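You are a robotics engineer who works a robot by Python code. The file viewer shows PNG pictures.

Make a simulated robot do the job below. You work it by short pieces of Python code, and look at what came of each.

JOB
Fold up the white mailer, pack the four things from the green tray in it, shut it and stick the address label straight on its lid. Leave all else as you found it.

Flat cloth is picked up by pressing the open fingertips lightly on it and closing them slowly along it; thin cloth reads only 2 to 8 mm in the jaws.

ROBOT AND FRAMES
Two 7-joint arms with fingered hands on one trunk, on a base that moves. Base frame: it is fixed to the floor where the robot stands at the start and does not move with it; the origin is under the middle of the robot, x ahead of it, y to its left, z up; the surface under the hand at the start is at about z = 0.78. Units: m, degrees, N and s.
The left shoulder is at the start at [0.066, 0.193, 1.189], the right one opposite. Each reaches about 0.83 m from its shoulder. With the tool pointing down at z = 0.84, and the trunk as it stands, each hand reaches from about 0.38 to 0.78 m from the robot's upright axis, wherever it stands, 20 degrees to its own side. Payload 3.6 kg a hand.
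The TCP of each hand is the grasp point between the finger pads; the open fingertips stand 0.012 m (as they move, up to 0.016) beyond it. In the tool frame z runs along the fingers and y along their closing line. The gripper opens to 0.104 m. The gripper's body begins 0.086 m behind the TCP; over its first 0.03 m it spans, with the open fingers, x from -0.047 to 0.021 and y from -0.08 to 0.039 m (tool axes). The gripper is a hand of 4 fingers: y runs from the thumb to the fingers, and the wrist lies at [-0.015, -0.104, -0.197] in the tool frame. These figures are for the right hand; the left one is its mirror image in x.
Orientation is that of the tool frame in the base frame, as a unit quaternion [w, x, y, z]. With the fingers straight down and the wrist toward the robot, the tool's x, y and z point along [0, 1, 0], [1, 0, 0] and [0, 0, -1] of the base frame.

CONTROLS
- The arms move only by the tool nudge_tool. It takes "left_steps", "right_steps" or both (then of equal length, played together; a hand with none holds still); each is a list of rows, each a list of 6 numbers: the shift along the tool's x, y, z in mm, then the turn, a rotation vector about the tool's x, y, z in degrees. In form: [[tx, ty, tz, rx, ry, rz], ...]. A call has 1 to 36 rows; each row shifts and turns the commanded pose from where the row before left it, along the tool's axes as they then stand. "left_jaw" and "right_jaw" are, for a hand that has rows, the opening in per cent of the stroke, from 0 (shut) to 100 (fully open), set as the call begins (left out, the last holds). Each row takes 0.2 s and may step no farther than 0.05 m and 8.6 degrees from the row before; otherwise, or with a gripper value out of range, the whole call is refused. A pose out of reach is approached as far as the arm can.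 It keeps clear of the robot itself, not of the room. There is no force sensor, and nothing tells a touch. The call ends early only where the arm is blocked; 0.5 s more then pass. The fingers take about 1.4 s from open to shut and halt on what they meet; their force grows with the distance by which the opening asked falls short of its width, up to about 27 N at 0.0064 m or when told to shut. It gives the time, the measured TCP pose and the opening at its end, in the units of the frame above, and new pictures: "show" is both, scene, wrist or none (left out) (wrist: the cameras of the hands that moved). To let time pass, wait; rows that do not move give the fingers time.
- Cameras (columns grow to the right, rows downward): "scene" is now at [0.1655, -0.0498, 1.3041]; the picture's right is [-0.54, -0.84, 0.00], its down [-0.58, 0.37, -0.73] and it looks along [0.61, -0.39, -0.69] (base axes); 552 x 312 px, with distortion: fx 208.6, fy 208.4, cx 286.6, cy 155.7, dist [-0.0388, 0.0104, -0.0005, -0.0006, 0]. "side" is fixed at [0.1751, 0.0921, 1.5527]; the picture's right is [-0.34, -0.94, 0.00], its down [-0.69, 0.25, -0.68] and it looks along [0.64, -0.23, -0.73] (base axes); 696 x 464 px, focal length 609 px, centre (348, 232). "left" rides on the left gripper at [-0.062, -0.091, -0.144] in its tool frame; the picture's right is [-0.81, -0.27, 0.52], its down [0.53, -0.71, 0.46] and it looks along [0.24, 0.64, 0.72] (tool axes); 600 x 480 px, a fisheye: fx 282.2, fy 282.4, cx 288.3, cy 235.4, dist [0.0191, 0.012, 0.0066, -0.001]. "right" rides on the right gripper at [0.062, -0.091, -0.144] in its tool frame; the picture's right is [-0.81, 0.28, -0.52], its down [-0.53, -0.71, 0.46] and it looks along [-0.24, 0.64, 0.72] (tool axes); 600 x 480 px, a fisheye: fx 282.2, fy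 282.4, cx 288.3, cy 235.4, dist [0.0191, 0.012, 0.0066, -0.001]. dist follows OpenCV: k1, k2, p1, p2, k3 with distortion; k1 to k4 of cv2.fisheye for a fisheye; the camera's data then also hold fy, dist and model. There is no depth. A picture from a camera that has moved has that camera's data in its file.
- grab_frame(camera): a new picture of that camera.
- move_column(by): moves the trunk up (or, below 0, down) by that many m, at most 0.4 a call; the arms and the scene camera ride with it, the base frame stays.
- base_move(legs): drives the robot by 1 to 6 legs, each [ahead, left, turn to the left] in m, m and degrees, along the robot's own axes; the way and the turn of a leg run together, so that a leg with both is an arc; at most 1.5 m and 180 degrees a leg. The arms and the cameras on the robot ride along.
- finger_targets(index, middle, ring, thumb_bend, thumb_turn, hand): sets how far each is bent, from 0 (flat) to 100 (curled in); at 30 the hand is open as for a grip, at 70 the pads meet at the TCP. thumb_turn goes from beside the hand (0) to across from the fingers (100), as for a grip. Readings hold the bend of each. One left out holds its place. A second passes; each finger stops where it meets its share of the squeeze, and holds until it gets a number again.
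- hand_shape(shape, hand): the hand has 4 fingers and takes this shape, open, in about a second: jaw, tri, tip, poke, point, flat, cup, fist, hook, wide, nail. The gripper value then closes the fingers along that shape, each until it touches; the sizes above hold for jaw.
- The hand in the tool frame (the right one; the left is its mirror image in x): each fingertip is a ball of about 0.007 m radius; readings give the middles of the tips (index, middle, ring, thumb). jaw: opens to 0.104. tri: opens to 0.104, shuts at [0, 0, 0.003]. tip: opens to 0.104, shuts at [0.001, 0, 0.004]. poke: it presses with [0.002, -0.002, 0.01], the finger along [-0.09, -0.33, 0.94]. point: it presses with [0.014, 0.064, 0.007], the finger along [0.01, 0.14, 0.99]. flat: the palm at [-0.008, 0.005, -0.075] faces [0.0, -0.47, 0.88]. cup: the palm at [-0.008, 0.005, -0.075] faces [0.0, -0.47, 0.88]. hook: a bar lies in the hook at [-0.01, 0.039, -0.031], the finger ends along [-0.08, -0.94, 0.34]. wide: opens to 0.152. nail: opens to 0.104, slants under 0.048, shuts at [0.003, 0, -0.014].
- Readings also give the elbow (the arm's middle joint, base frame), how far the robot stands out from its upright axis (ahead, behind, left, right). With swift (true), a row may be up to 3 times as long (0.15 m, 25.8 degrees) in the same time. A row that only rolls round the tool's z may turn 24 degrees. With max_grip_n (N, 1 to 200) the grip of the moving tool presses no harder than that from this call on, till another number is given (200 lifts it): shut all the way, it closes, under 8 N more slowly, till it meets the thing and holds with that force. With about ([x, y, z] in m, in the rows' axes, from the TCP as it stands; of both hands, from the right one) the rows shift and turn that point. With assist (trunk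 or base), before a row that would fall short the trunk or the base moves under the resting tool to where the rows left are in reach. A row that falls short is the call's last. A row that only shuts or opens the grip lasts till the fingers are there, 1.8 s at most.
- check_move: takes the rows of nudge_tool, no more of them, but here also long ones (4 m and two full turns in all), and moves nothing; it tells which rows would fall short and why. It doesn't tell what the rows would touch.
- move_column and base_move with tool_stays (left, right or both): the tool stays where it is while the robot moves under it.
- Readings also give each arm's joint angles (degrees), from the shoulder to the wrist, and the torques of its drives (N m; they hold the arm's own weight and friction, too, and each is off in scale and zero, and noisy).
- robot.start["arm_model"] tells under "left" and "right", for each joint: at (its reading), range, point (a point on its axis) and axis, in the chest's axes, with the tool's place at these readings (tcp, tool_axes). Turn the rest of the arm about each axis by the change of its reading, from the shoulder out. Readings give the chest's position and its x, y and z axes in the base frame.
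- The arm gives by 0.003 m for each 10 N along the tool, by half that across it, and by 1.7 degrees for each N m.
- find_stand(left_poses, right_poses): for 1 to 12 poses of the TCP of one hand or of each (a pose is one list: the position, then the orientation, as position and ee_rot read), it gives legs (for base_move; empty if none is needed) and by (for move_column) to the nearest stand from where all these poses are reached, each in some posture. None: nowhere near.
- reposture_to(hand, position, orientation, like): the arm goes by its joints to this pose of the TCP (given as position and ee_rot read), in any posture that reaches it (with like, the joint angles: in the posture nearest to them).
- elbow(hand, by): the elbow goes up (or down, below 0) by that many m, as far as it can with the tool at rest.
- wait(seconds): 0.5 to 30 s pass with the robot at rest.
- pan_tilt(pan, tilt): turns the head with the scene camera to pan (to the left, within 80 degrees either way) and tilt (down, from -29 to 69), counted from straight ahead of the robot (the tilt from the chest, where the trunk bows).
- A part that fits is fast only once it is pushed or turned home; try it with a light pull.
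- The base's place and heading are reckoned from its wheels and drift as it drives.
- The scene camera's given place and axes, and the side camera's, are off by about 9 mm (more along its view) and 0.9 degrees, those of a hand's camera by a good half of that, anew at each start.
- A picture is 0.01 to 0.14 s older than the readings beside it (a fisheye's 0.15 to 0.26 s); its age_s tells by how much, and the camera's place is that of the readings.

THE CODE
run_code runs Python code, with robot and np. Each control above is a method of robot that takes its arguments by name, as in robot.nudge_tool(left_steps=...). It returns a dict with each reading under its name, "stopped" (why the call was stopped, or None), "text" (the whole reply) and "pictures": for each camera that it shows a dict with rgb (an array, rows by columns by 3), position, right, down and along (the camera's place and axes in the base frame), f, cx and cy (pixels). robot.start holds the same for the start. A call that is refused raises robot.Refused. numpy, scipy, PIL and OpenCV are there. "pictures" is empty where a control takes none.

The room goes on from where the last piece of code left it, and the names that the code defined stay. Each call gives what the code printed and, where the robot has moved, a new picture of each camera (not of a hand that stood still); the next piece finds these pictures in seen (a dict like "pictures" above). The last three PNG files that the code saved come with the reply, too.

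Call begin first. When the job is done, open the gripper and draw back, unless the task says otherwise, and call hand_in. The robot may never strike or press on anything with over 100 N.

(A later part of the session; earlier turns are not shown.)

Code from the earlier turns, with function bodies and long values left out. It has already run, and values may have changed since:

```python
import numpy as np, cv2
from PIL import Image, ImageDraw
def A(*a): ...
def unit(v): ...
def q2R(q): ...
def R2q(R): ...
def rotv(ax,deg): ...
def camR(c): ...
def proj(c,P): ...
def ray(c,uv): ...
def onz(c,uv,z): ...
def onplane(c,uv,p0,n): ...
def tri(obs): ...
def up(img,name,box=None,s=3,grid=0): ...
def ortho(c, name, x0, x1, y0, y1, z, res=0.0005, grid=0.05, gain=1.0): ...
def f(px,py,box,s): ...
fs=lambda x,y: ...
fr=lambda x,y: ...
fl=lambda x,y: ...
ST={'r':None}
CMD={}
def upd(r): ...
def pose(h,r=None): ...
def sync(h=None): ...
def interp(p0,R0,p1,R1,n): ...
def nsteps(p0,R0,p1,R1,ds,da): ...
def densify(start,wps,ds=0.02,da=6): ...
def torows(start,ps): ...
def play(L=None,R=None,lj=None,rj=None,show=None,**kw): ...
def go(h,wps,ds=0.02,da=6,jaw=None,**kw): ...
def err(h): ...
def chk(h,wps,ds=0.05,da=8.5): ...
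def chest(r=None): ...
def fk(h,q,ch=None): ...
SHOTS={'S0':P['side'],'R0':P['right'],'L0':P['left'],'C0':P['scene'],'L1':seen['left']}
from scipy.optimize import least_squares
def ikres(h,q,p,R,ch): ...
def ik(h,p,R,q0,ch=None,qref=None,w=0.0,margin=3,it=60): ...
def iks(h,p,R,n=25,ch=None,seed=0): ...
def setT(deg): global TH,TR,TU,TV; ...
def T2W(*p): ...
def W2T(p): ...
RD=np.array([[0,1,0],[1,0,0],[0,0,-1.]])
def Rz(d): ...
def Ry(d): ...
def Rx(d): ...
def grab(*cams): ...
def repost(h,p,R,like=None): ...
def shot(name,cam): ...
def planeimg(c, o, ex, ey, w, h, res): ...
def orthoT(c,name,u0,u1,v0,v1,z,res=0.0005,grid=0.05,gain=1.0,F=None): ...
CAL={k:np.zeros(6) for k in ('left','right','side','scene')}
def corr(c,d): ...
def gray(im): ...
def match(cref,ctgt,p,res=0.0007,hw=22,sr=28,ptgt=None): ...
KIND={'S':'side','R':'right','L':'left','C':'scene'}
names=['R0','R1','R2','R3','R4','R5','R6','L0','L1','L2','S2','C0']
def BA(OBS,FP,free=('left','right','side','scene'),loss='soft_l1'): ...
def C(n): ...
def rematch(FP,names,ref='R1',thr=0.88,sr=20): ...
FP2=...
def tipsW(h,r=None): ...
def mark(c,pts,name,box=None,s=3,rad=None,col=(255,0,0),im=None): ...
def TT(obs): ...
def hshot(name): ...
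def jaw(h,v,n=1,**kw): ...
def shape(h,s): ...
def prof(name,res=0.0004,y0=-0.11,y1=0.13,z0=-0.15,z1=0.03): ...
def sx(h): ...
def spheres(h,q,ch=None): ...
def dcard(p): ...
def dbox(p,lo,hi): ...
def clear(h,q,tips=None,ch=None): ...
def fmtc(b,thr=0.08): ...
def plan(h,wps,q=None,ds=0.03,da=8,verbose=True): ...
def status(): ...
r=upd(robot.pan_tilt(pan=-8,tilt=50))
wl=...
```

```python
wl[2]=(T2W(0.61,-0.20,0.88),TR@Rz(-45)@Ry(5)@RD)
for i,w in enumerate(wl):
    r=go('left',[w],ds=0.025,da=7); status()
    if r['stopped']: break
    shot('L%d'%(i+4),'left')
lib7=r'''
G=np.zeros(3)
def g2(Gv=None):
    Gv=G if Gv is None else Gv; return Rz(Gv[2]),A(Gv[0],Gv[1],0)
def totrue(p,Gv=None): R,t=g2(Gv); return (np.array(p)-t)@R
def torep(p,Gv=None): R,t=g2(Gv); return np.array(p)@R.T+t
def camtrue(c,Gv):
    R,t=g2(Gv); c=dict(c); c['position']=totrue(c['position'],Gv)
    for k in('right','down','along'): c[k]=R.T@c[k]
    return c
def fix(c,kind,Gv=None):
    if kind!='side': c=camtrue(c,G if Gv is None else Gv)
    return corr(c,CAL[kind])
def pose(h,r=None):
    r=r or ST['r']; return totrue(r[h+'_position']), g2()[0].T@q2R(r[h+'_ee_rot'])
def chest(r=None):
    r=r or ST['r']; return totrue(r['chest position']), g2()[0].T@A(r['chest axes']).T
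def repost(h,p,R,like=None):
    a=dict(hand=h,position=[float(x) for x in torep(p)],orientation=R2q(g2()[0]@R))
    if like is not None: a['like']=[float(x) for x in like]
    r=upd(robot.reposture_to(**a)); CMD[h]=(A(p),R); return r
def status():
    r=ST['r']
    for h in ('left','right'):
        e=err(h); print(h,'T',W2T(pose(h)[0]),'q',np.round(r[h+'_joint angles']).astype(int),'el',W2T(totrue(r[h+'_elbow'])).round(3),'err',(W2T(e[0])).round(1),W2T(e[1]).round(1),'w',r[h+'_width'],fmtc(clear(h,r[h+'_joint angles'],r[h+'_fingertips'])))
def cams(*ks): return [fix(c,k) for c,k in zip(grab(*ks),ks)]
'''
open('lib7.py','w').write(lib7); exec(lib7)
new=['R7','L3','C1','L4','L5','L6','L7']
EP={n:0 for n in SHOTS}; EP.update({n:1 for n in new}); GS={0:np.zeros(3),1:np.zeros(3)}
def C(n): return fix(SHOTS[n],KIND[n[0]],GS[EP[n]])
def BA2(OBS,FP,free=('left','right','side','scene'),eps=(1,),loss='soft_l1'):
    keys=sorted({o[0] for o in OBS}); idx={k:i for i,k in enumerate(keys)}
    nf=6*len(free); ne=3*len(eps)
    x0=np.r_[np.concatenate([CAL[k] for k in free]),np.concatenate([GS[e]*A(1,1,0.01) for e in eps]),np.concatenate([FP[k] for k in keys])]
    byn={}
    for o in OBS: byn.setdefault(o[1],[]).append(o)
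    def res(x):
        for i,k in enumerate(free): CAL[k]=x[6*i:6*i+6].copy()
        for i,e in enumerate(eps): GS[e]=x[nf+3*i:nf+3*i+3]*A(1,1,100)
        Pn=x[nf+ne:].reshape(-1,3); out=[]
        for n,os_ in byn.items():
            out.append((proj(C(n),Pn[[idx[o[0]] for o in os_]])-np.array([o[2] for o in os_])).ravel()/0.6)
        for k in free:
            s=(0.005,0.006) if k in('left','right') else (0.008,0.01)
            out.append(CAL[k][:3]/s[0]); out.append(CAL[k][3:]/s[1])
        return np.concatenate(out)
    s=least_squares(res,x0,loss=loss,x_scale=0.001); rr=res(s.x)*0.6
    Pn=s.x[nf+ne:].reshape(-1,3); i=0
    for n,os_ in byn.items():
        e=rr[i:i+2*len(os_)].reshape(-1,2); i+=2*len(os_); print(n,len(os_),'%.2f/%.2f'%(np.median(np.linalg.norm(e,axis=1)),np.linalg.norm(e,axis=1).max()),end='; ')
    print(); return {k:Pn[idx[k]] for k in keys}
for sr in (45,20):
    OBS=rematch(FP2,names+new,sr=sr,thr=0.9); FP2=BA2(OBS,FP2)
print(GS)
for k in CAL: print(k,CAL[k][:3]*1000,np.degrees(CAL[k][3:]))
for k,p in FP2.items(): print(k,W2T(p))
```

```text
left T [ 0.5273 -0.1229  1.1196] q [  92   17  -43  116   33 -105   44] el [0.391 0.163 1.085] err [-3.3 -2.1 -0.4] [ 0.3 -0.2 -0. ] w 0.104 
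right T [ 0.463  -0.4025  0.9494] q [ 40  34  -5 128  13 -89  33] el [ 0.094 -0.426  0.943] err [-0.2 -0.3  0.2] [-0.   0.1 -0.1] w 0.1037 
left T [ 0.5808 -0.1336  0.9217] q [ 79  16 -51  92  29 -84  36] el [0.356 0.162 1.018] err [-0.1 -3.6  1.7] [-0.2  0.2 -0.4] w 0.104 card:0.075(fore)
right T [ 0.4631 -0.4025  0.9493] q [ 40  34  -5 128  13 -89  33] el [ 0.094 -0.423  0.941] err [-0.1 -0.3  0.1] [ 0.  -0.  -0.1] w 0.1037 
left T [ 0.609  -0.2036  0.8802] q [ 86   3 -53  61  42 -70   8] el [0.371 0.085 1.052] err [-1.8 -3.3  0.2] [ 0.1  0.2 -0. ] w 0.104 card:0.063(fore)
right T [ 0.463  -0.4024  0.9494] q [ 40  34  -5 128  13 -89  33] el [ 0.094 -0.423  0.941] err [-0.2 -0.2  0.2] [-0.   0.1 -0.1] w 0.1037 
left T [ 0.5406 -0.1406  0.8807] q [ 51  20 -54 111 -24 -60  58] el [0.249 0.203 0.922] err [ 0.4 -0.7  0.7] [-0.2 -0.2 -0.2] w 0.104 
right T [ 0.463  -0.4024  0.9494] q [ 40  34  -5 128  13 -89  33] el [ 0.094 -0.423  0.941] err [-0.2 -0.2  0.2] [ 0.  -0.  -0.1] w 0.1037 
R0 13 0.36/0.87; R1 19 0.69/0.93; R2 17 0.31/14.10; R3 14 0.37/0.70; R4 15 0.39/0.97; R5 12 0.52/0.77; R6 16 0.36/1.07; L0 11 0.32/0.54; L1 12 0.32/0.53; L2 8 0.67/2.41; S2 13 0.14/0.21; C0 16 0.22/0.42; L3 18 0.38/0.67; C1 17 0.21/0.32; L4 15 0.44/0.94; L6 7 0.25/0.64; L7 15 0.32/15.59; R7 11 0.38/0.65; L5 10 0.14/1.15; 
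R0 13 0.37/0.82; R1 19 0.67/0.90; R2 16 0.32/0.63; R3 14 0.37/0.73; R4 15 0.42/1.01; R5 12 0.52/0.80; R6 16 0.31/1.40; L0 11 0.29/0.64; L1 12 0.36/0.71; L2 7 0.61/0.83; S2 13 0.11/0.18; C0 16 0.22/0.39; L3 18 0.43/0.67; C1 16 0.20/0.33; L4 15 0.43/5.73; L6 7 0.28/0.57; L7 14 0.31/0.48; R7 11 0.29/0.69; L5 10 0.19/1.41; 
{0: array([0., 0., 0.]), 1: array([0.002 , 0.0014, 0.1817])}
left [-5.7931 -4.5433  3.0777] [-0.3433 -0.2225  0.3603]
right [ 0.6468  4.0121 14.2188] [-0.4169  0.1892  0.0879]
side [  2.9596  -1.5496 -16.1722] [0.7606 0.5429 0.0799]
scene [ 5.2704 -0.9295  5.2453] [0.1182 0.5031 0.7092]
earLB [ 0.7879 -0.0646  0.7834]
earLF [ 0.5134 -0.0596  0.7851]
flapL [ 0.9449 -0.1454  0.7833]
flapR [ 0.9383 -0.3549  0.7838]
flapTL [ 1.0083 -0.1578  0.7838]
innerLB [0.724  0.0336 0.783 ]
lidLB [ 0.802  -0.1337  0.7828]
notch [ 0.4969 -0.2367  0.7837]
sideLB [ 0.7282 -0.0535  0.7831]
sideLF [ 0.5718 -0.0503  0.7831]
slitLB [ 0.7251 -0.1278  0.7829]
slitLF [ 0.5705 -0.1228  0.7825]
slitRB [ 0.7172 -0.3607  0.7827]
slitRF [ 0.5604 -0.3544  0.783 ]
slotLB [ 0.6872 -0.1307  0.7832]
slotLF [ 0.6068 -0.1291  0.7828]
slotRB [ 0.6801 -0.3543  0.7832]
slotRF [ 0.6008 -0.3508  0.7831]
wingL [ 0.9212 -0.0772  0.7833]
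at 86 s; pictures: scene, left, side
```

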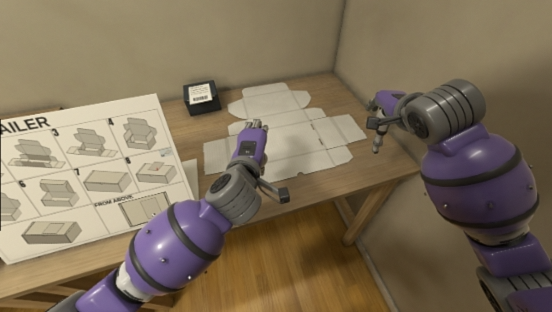

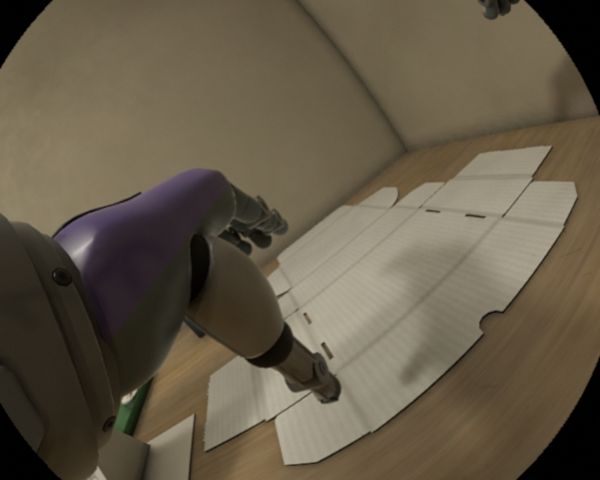

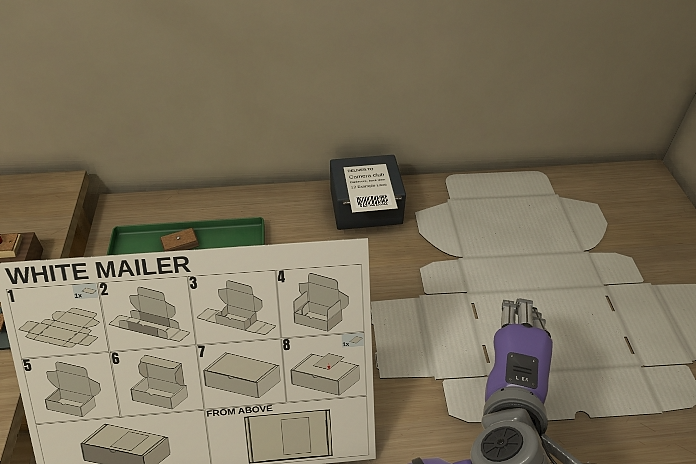

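```python
G=GS[1].copy(); sync()
ctr=np.mean([FP2[k] for k in('slotLB','slotLF','slotRB','slotRF')],0); d=FP2['slotLB']+FP2['slotLF']-FP2['slotRB']-FP2['slotRF']
yaw=np.degrees(np.arctan2(d[1],d[0]))-90; print(W2T(ctr),yaw,np.linalg.norm(d)/2)
F0=(A(ctr[0],ctr[1],0),Rz(yaw))
S=cams('side')[0]
orthoT(S,'a.png',-0.17,0.38,-0.30,0.30,0.783,0.0004,grid=0.02,F=F0)
orthoT(C('R4'),'b.png',-0.16,0.16,0.06,0.29,0.783,0.00025,grid=0.01,F=F0)
orthoT(C('R3'),'c.png',0.12,0.38,-0.13,0.2,0.783,0.00025,grid=0.01,F=F0)
```

```text
[ 0.6437 -0.2412  0.7831] -15.683048705317091 0.22273421056113873
at 86 s; pictures: a.png, b.png, c.png
```

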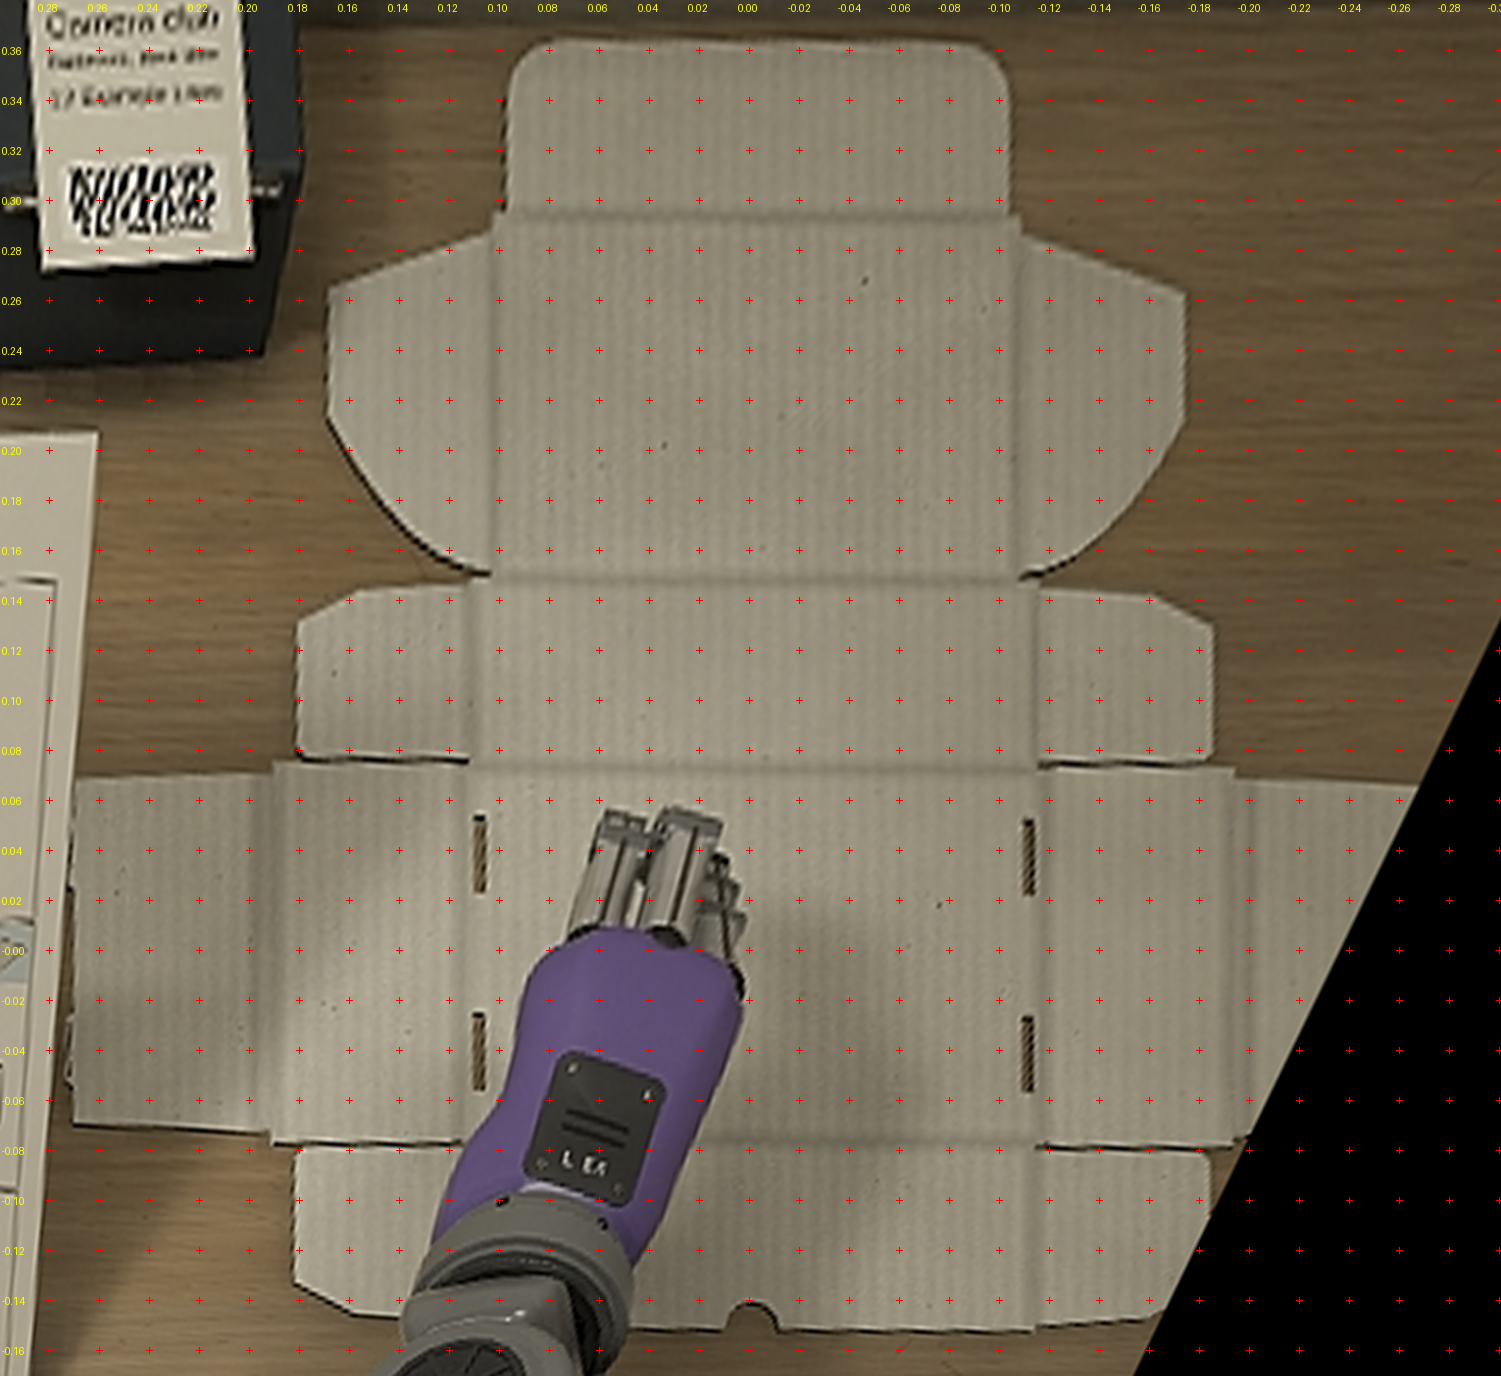

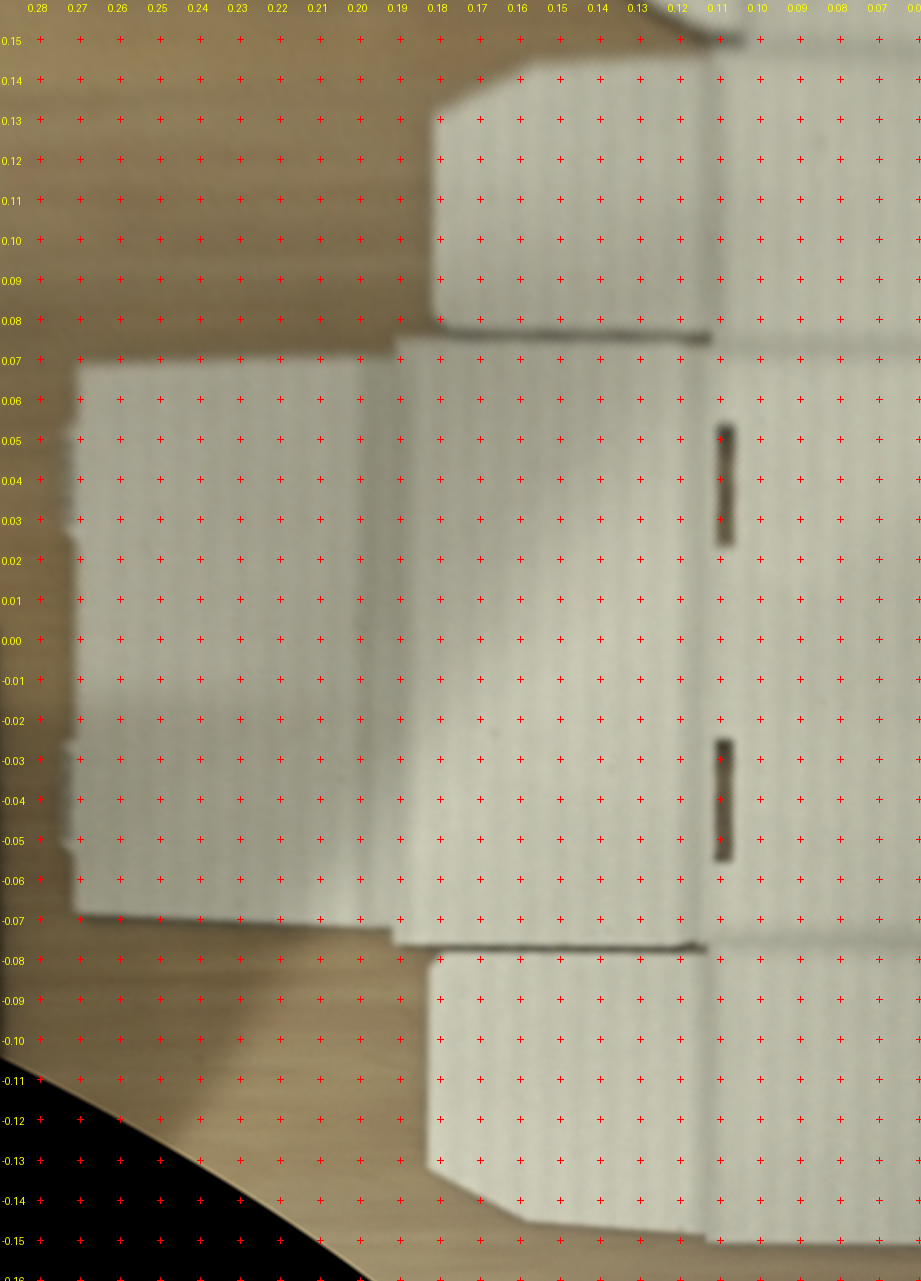

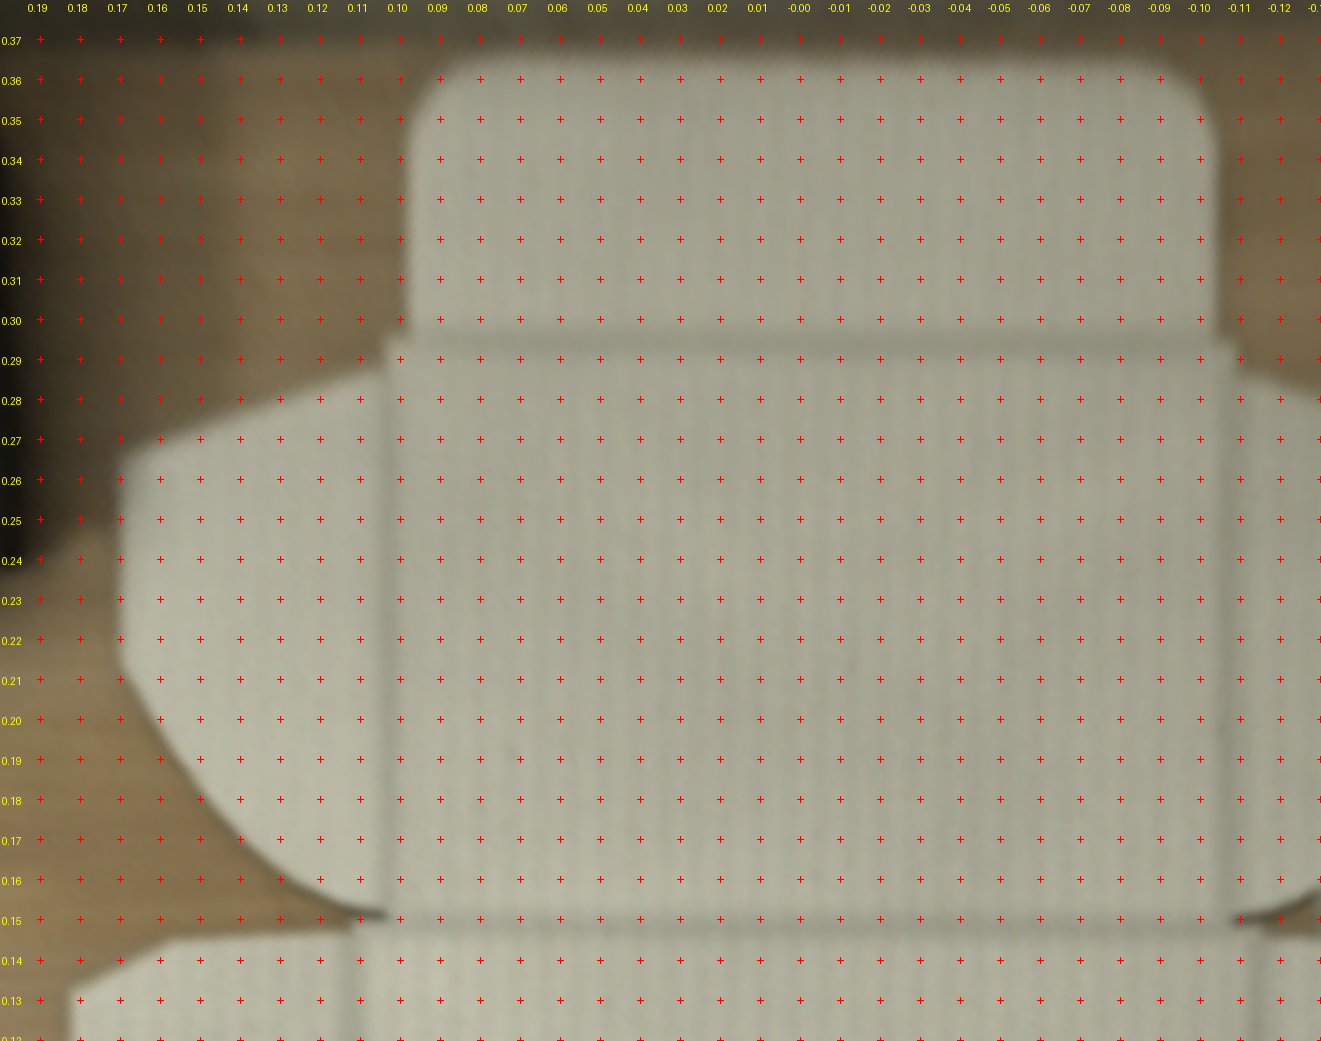

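```python
lib8=r'''
ZT=0.783
HX,HY,HW=0.0745,0.117,0.075
def mir(P): return [(x,-y) for x,y in P]
def mirx(P): return [(-x,y) for x,y in P]
earB=[(0.078,0.1135),(0.078,0.182),(0.080,0.184),(0.133,0.184),(0.1455,0.16),(0.148,0.1135)]
wing=[(0.152,0.105),(0.156,0.121),(0.168,0.139),(0.189,0.157),(0.214,0.172),(0.266,0.172),(0.289,0.105)]
side=[(-0.076,0.117),(-0.076,0.191),(0.076,0.191),(0.076,0.117)]
strip=[(-0.072,0.191),(-0.072,0.198),(0.072,0.198),(0.072,0.191)]
inner=[(-0.072,0.198),(-0.069,0.2725),(0.069,0.2725),(0.072,0.198)]
# name: parent, hinge point, axis (positive angle folds up), polygon
PAN={'base':(None,None,None,[(-HX,-HY),(-HX,HY),(HX,HY),(HX,-HY)]),
'f':('base',(-HX,0),(0,1,0),[(-HX,-0.1135),(-HX,0.1135),(-0.1495,0.1135),(-0.1495,0.011),(-0.142,0.008),(-0.1385,0),(-0.142,-0.008),(-0.1495,-0.011),(-0.1495,-0.1135)]),
'b':('base',(HX,0),(0,-1,0),[(HX,-0.1135),(HX,0.1135),(0.150,0.1135),(0.150,-0.1135)]),
'efl':('f',(0,0.1135),(1,0,0),mirx(earB)),'efr':('f',(0,-0.1135),(-1,0,0),mir(mirx(earB))),
'ebl':('b',(0,0.1135),(1,0,0),earB),'ebr':('b',(0,-0.1135),(-1,0,0),mir(earB)),
'lid':('b',(0.150,0),(0,-1,0),[(0.150,-0.105),(0.150,0.105),(0.295,0.105),(0.295,-0.105)]),
'flap':('lid',(0.295,0),(0,-1,0),[(0.295,-0.101),(0.295,0.101),(0.346,0.101),(0.360,0.095),(0.366,0.081),(0.366,-0.081),(0.360,-0.095),(0.346,-0.101)]),
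'wl':('lid',(0,0.105),(1,0,0),wing),'wr':('lid',(0,-0.105),(-1,0,0),mir(wing)),
'sl':('base',(0,HY),(1,0,0),side),'sr':('base',(0,-HY),(-1,0,0),mir(side)),
'tl':('sl',(0,0.191),(1,0,0),strip),'tr':('sr',(0,-0.191),(-1,0,0),mir(strip)),
'il':('tl',(0,0.198),(1,0,0),inner),'ir':('tr',(0,-0.198),(-1,0,0),mir(inner))}
SLOTS=[[(sx_*0.024,sy*0.110),(sx_*0.054,sy*0.110)] for sx_ in(1,-1) for sy in(1,-1)]
BX={k:0.0 for k in PAN if k!='base'}; BX.update(u=0.6422,v=-0.2427,yaw=-2.0,dz=0.,pitch=0.,roll=0.)
def Bf(b=None):
    b=b or BX; return T2W(b['u'],b['v'],ZT+b['dz']), TR@Rz(b['yaw'])@Ry(b['pitch'])@Rx(b['roll'])
def B2W(*p,b=None): o,R=Bf(b); return o+A(*p)@R.T
def W2B(p,b=None): o,R=Bf(b); return (np.array(p)-o)@R
def BR(b=None): b=b or BX; return TR@Rz(b['yaw'])
def frames(b=None):
    b=b or BX; o,R=Bf(b); F={'base':(R,o)}
    for k,(par,hp,ax,poly) in PAN.items():
        if par is None: continue
        Rp,tp=F[par]; Rh=rotv(ax,b[k]); h=A(hp[0],hp[1],0)
        F[k]=(Rp@Rh, tp+Rp@(h-Rh@h))
    return F
def ppt(k,x,y,z=0,b=None):
    R,t=frames(b)[k]; return R@A(x,y,z)+t
def polys(b=None):
    F=frames(b); return {k:np.c_[np.array(PAN[k][3]),np.zeros(len(PAN[k][3]))]@F[k][0].T+F[k][1] for k in PAN}
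COL={'base':(0,160,255),'f':(255,0,0),'b':(255,0,0),'lid':(255,0,255),'flap':(255,140,0)}
def overlay(c,name=None,b=None,box=None,s=2,only=None,draw=True,pts=None,gain=1.0,grid=0):
    PL=polys(b)
    if box is None:
        uv=np.vstack([proj(c,P) for k,P in PL.items() if only is None or k in only]); H,W=c['rgb'].shape[:2]
        box=(int(max(0,uv[:,0].min()-20)),int(max(0,uv[:,1].min()-20)),int(min(W,uv[:,0].max()+20)),int(min(H,uv[:,1].max()+20)))
    if s is None or s<0: s=min((900 if s is None else -s)/(box[2]-box[0]),(900 if s is None else -s)/(box[3]-box[1]))
    im=up(np.clip(c['rgb']*gain,0,255).astype(np.uint8),None,box,s,grid); d=ImageDraw.Draw(im)
    def ln(P,col):
        uv=(proj(c,P)+.5-A(box[0],box[1]))*s
        for u in uv: d.point(tuple(u),fill=col); d.point((u[0]+1,u[1]),fill=col)
    if draw:
        for k,P in PL.items():
            if only is not None and k not in only: continue
            col=COL.get(k,(0,255,0) if k[0] in'ew' else (0,255,255) if k[0]=='s' else (255,255,0))
            for i in range(len(P)):
                a,bb=P[i],P[(i+1)%len(P)]; n=max(2,int(np.linalg.norm(a-bb)/0.003)); ln(np.linspace(a,bb,n),col)
        for a,bb in SLOTS: ln(np.linspace(B2W(*a,0,b=b),B2W(*bb,0,b=b),8),(0,160,255))
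    if pts is not None:
        for p in pts:
            u=(proj(c,p)[0]+.5-A(box[0],box[1]))*s; rr=0.007/np.linalg.norm(p-c['position'])*c['f']*s; d.ellipse([u[0]-rr,u[1]-rr,u[0]+rr,u[1]+rr],outline=(255,0,0))
    if name: im.save(name)
    return im
def tile(ims,name,cols=2):
    rows=[ims[i:i+cols] for i in range(0,len(ims),cols)]
    W=max(sum(i.width for i in r) for r in rows); H=sum(max(i.height for i in r) for r in rows)
    o=Image.new('RGB',(W,H)); y=0
    for r in rows:
        x=0
        for i in r: o.paste(i,(x,y)); x+=i.width
        y+=max(i.height for i in r)
    o.save(name)
def force(h,r1,r0):
    q=r1[h+'_joint angles']; p,R,pts,axs=fk(h,q); J=np.array([np.cross(axs[i],p-pts[i]) for i in range(7)])
    dt=A(r1[h+'_joint torques'])-A(r0[h+'_joint torques']); w=A(1,1,1,1,4,4,4)
    return -W2T(np.linalg.lstsq(J*w[:,None],dt*w,rcond=None)[0])
'''
open('lib8.py','w').write(lib8); exec(lib8)
overlay(S,'a.png',s=3.5)
RL=BR()@Rz(-45)@RD
wl=[(B2W(-0.02,0.06,0.07),RL),(B2W(-0.02,0.06,0.02),RL)]
plan('left',wl)
go('left',wl,ds=0.02,jaw=40); status(); print(W2B(tipsW('left')))
```

```text
[ 0.6243 -0.182   0.853 ] q [ 86.  11. -62.  64.  49. -58.   8.] el [0.37 0.12 1.04] ikerr 0.0 card:0.034(fore)
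[ 0.6243 -0.182   0.803 ] q [ 83.   8. -63.  57.  49. -51.   4.] el [0.36 0.11 1.03] ikerr 0.0 card:0.027(fore)
left T [ 0.6237 -0.1839  0.7999] q [ 83   7 -62  55  48 -51   4] el [0.363 0.108 1.027] err [-0.6 -1.8 -3.1] [ 0.4 -0.   0.1] w 0.0414 card:0.029(fore) table:0.080(palm)
right T [ 0.4601 -0.4059  0.9495] q [ 40  34  -5 128  13 -89  33] el [ 0.089 -0.426  0.945] err [ 0.  -0.1  0.1] [0. 0. 0.] w 0.1037 
[[-0.0056  0.0341  0.0126]
 [ 0.0065  0.0464  0.0133]
 [ 0.0185  0.0563  0.0158]
 [-0.0411  0.0782  0.0142]]
at 89 s; pictures: scene, left, side, a.png
```

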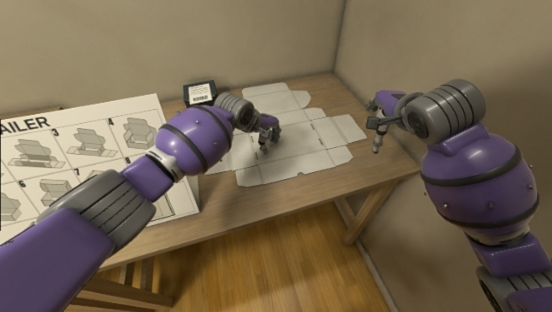

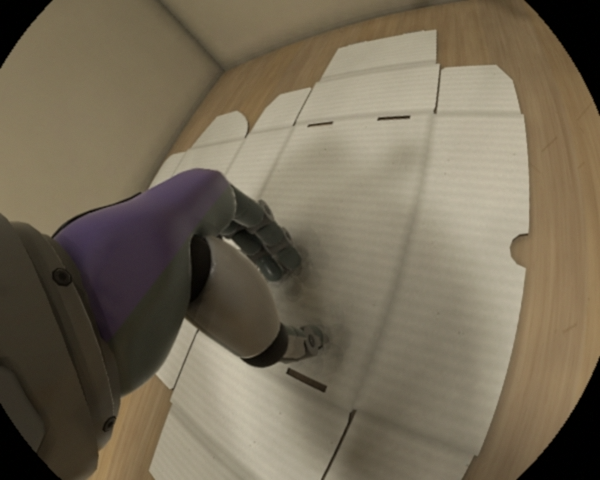

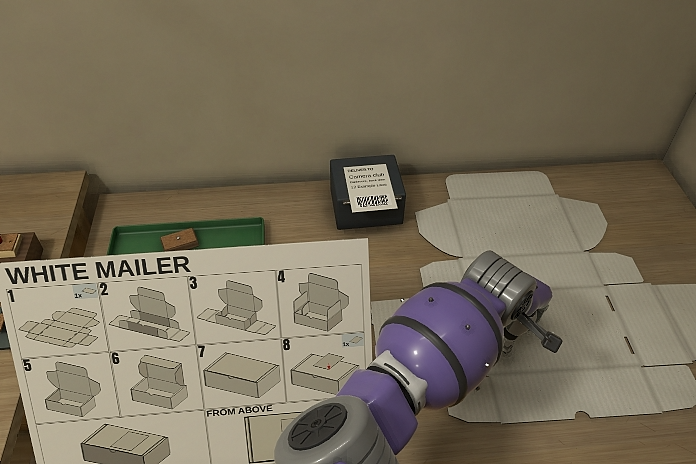

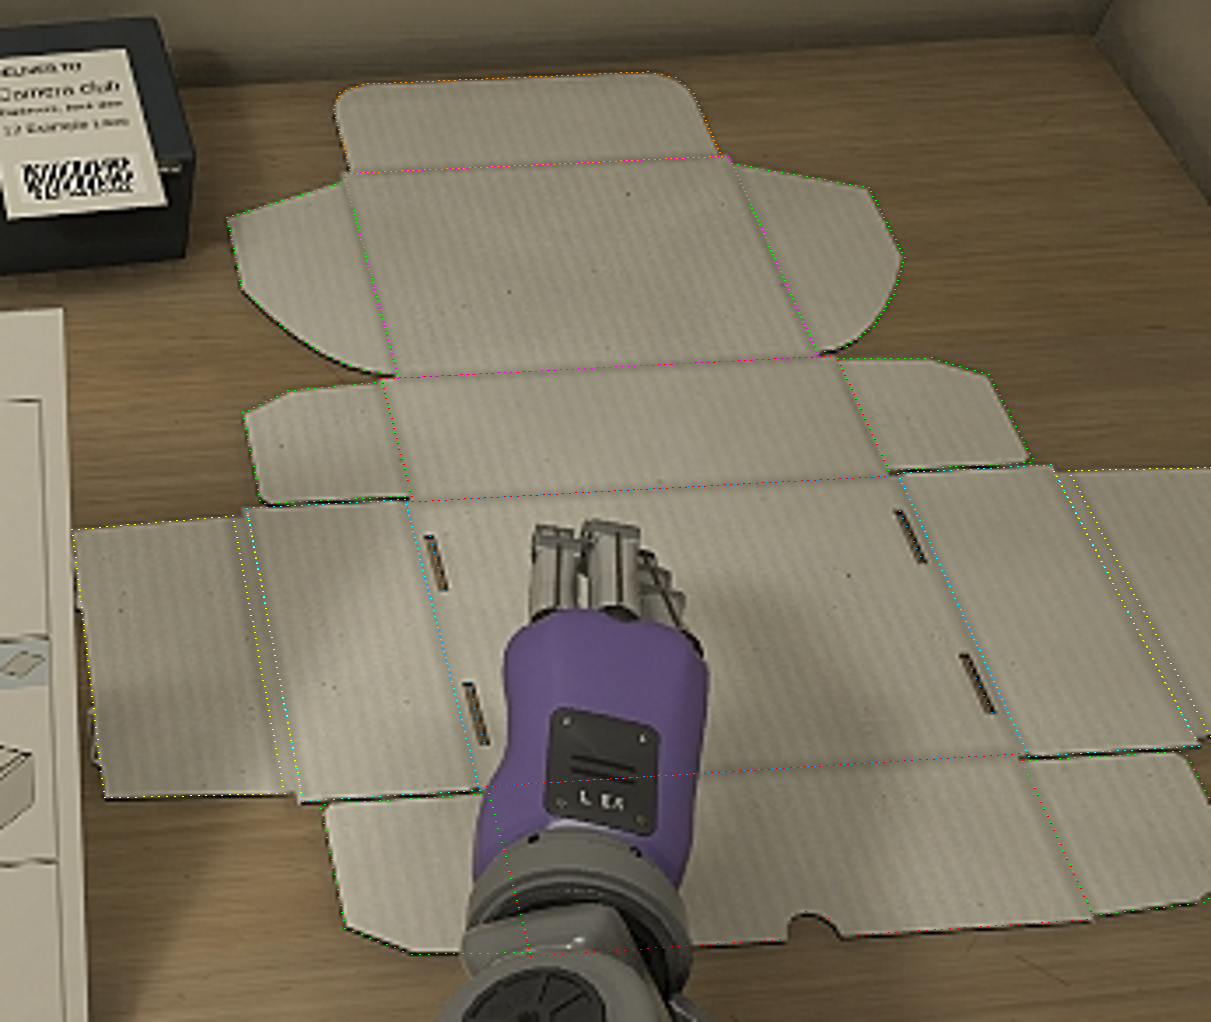

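```python
lib9=r'''
def gate(h,ps,thr=0.015):
    q=A(ST['r'][h+'_joint angles']); tips=ST['r'][h+'_fingertips']; worst={}; em=0
    for pp,RR in ps:
        q,e,pts=ik(h,pp,RR,q,it=10); em=max(em,e)
        for k,v in clear(h,q,tips).items():
            if k not in worst or v[0]<worst[k][0]: worst[k]=v
    bad={k:v for k,v in worst.items() if v[0]<(thr if k!='table' else 0.004)}
    if bad: raise RuntimeError('gate %s %s'%(h,fmtc(worst)))
    if em>3: print('warning: ik error',h,round(em,1))
    return worst
def go(h,wps,ds=0.02,da=6,jaw=None,thr=0.015,**kw):
    ps=densify(CMD[h],wps,ds,da)
    if thr is not None: gate(h,ps,thr)
    return play(L=ps,lj=jaw,**kw) if h=='left' else play(R=ps,rj=jaw,**kw)
def rel(h,d,ds=0.02,**kw): return go(h,[(CMD[h][0]+A(d),None)],ds=ds,**kw)
def rest(t=0.5): return upd(robot.wait(seconds=t))
'''
open('lib9.py','w').write(lib9); exec(lib9)
r0=rest(); print(err('left'))
for i in range(11):
    r=rel('left',(0,0,-0.001),thr=None)
    print(i,'cmd',round(CMD['left'][0][2],4),'err',W2T(err('left')[0]).round(1),'tipz',(W2B(tipsW('left'))[:,2]*1000).round(1),'F',force('left',r,r0).round(1),r['left_bend'],r['time'])
    if err('left')[0][2]>1.5: break
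```

```text
(array([-1.2694, -1.4344, -3.2   ]), array([ 0.2506, -0.054 ,  0.142 ]))
0 cmd 0.802 err [-1.1 -0.9 -1.9] tipz [12.9 13.5 16.  14.4] F [ 0.4  0.9 -0.2] [54.0, 54.0, 54.0, 54.0, 100.0] 89.8
1 cmd 0.801 err [-1.1 -1.  -0.9] tipz [12.9 13.5 16.  14.4] F [ 0.   0.5 -0.3] [54.0, 54.0, 54.0, 54.0, 100.0] 90.1
2 cmd 0.8 err [-0.9 -0.3 -2.3] tipz [10.5 11.1 13.6 12. ] F [-0.6  1.4  0.7] [54.0, 54.0, 54.0, 54.0, 100.0] 90.5
3 cmd 0.799 err [-0.1 -1.1 -1.6] tipz [10.1 10.8 13.2 11.8] F [ 0.   0.6 -0.8] [54.0, 54.0, 54.0, 54.0, 100.0] 91.0
4 cmd 0.798 err [ 0.5 -1.5 -1.9] tipz [ 8.8  9.5 11.9 10.5] F [-1.   1.6  1.7] [54.0, 54.0, 54.0, 54.0, 100.0] 91.5
5 cmd 0.797 err [-0.5 -1.8 -2.9] tipz [6.8 7.5 9.9 8.5] F [0.3 0.4 1.1] [54.0, 54.0, 54.0, 54.0, 100.0] 92.0
6 cmd 0.796 err [-0.5 -1.8 -2.1] tipz [6.7 7.3 9.8 8.2] F [-0.7  1.   3.2] [54.0, 54.0, 54.0, 54.0, 100.0] 92.3
7 cmd 0.795 err [-0.4 -2.  -1.2] tipz [6.6 7.3 9.7 8.1] F [0.2 1.1 3.2] [54.0, 55.0, 54.0, 54.0, 100.0] 92.6
8 cmd 0.794 err [-1.2 -2.  -0.1] tipz [6.5 6.7 9.7 8.2] F [1.5 1.  4.9] [55.0, 54.0, 54.0, 53.0, 100.0] 93.3
9 cmd 0.793 err [-1.8 -1.7  0.7] tipz [6.5 6.3 9.6 7.2] F [0.7 0.7 7.9] [55.0, 54.0, 54.0, 53.0, 100.0] 93.7
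10 cmd 0.792 err [-1.3 -2.2  1.8] tipz [6.6 6.4 9.7 7.9] F [-0.6  1.   9.8] [55.0, 54.0, 54.0, 53.0, 100.0] 94.3
at 94 s; pictures: scene, left, side
```

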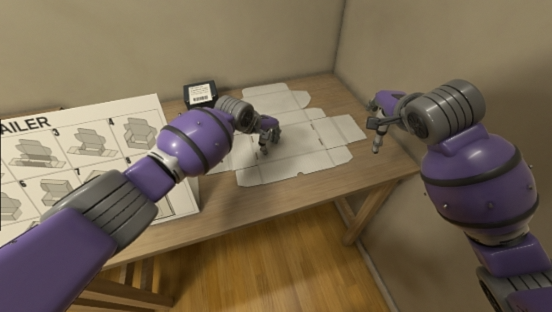

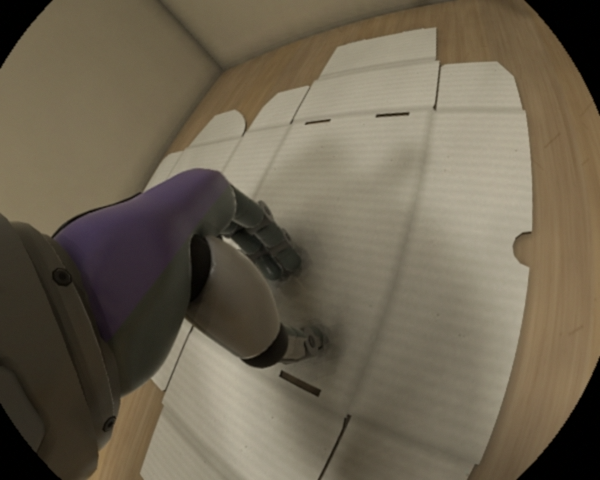

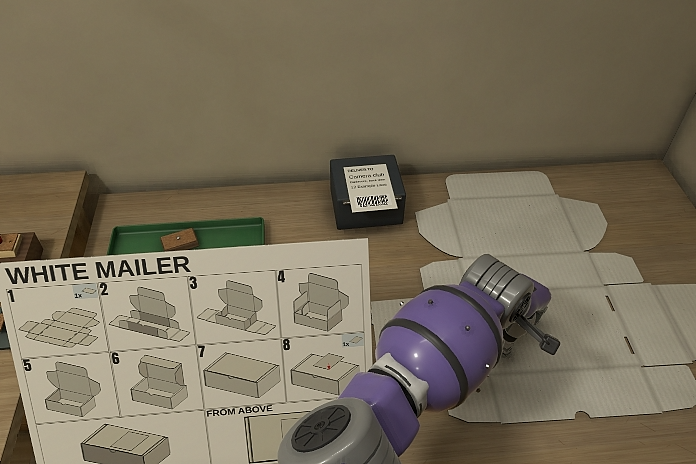

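```python
rel('left',(0,0,0.001),thr=None)
p,R=CMD['left']; o=B2W(0,0,0)
Rn=Rz(2); pn=o+T2W(-0.065,-0.02,0)+Rn@(p-o)
r=go('left',[(pn,Rn@R)],ds=0.006); status(); print(force('left',r,r0),W2B(tipsW('left'))[:,2])
BX['u']-=0.065; BX['v']-=0.02; BX['yaw']+=2
rest()
def look(names=('side','scene','left','right'),s=-800,**kw):
    global CS
    CS=dict(zip(names,cams(*names)))
    show(names,s,**kw)
def show(names=None,s=-800,**kw):
    ims=[overlay(CS[k],None,s=s,**kw) for k in (names or CS)]
    tile(ims,'a.png')
look(('side','left','right'))
```

```text
left T [ 0.5598 -0.2058  0.7953] q [ 76  10 -63  74  34 -58  20] el [0.341 0.128 0.998] err [ 2.6 -3.1  2.3] [-0.1 -0.3  0. ] w 0.0425 card:0.059(fore) table:0.075(palm)
right T [ 0.4596 -0.4055  0.9504] q [ 40  34  -5 128  13 -89  33] el [ 0.09  -0.424  0.943] err [-0.5  0.3  1. ] [0. 0. 0.] w 0.1037 
[2.3921 0.5101 8.6651] [0.0087 0.0079 0.0114 0.0085]
at 98 s; pictures: scene, left, side, a.png
```

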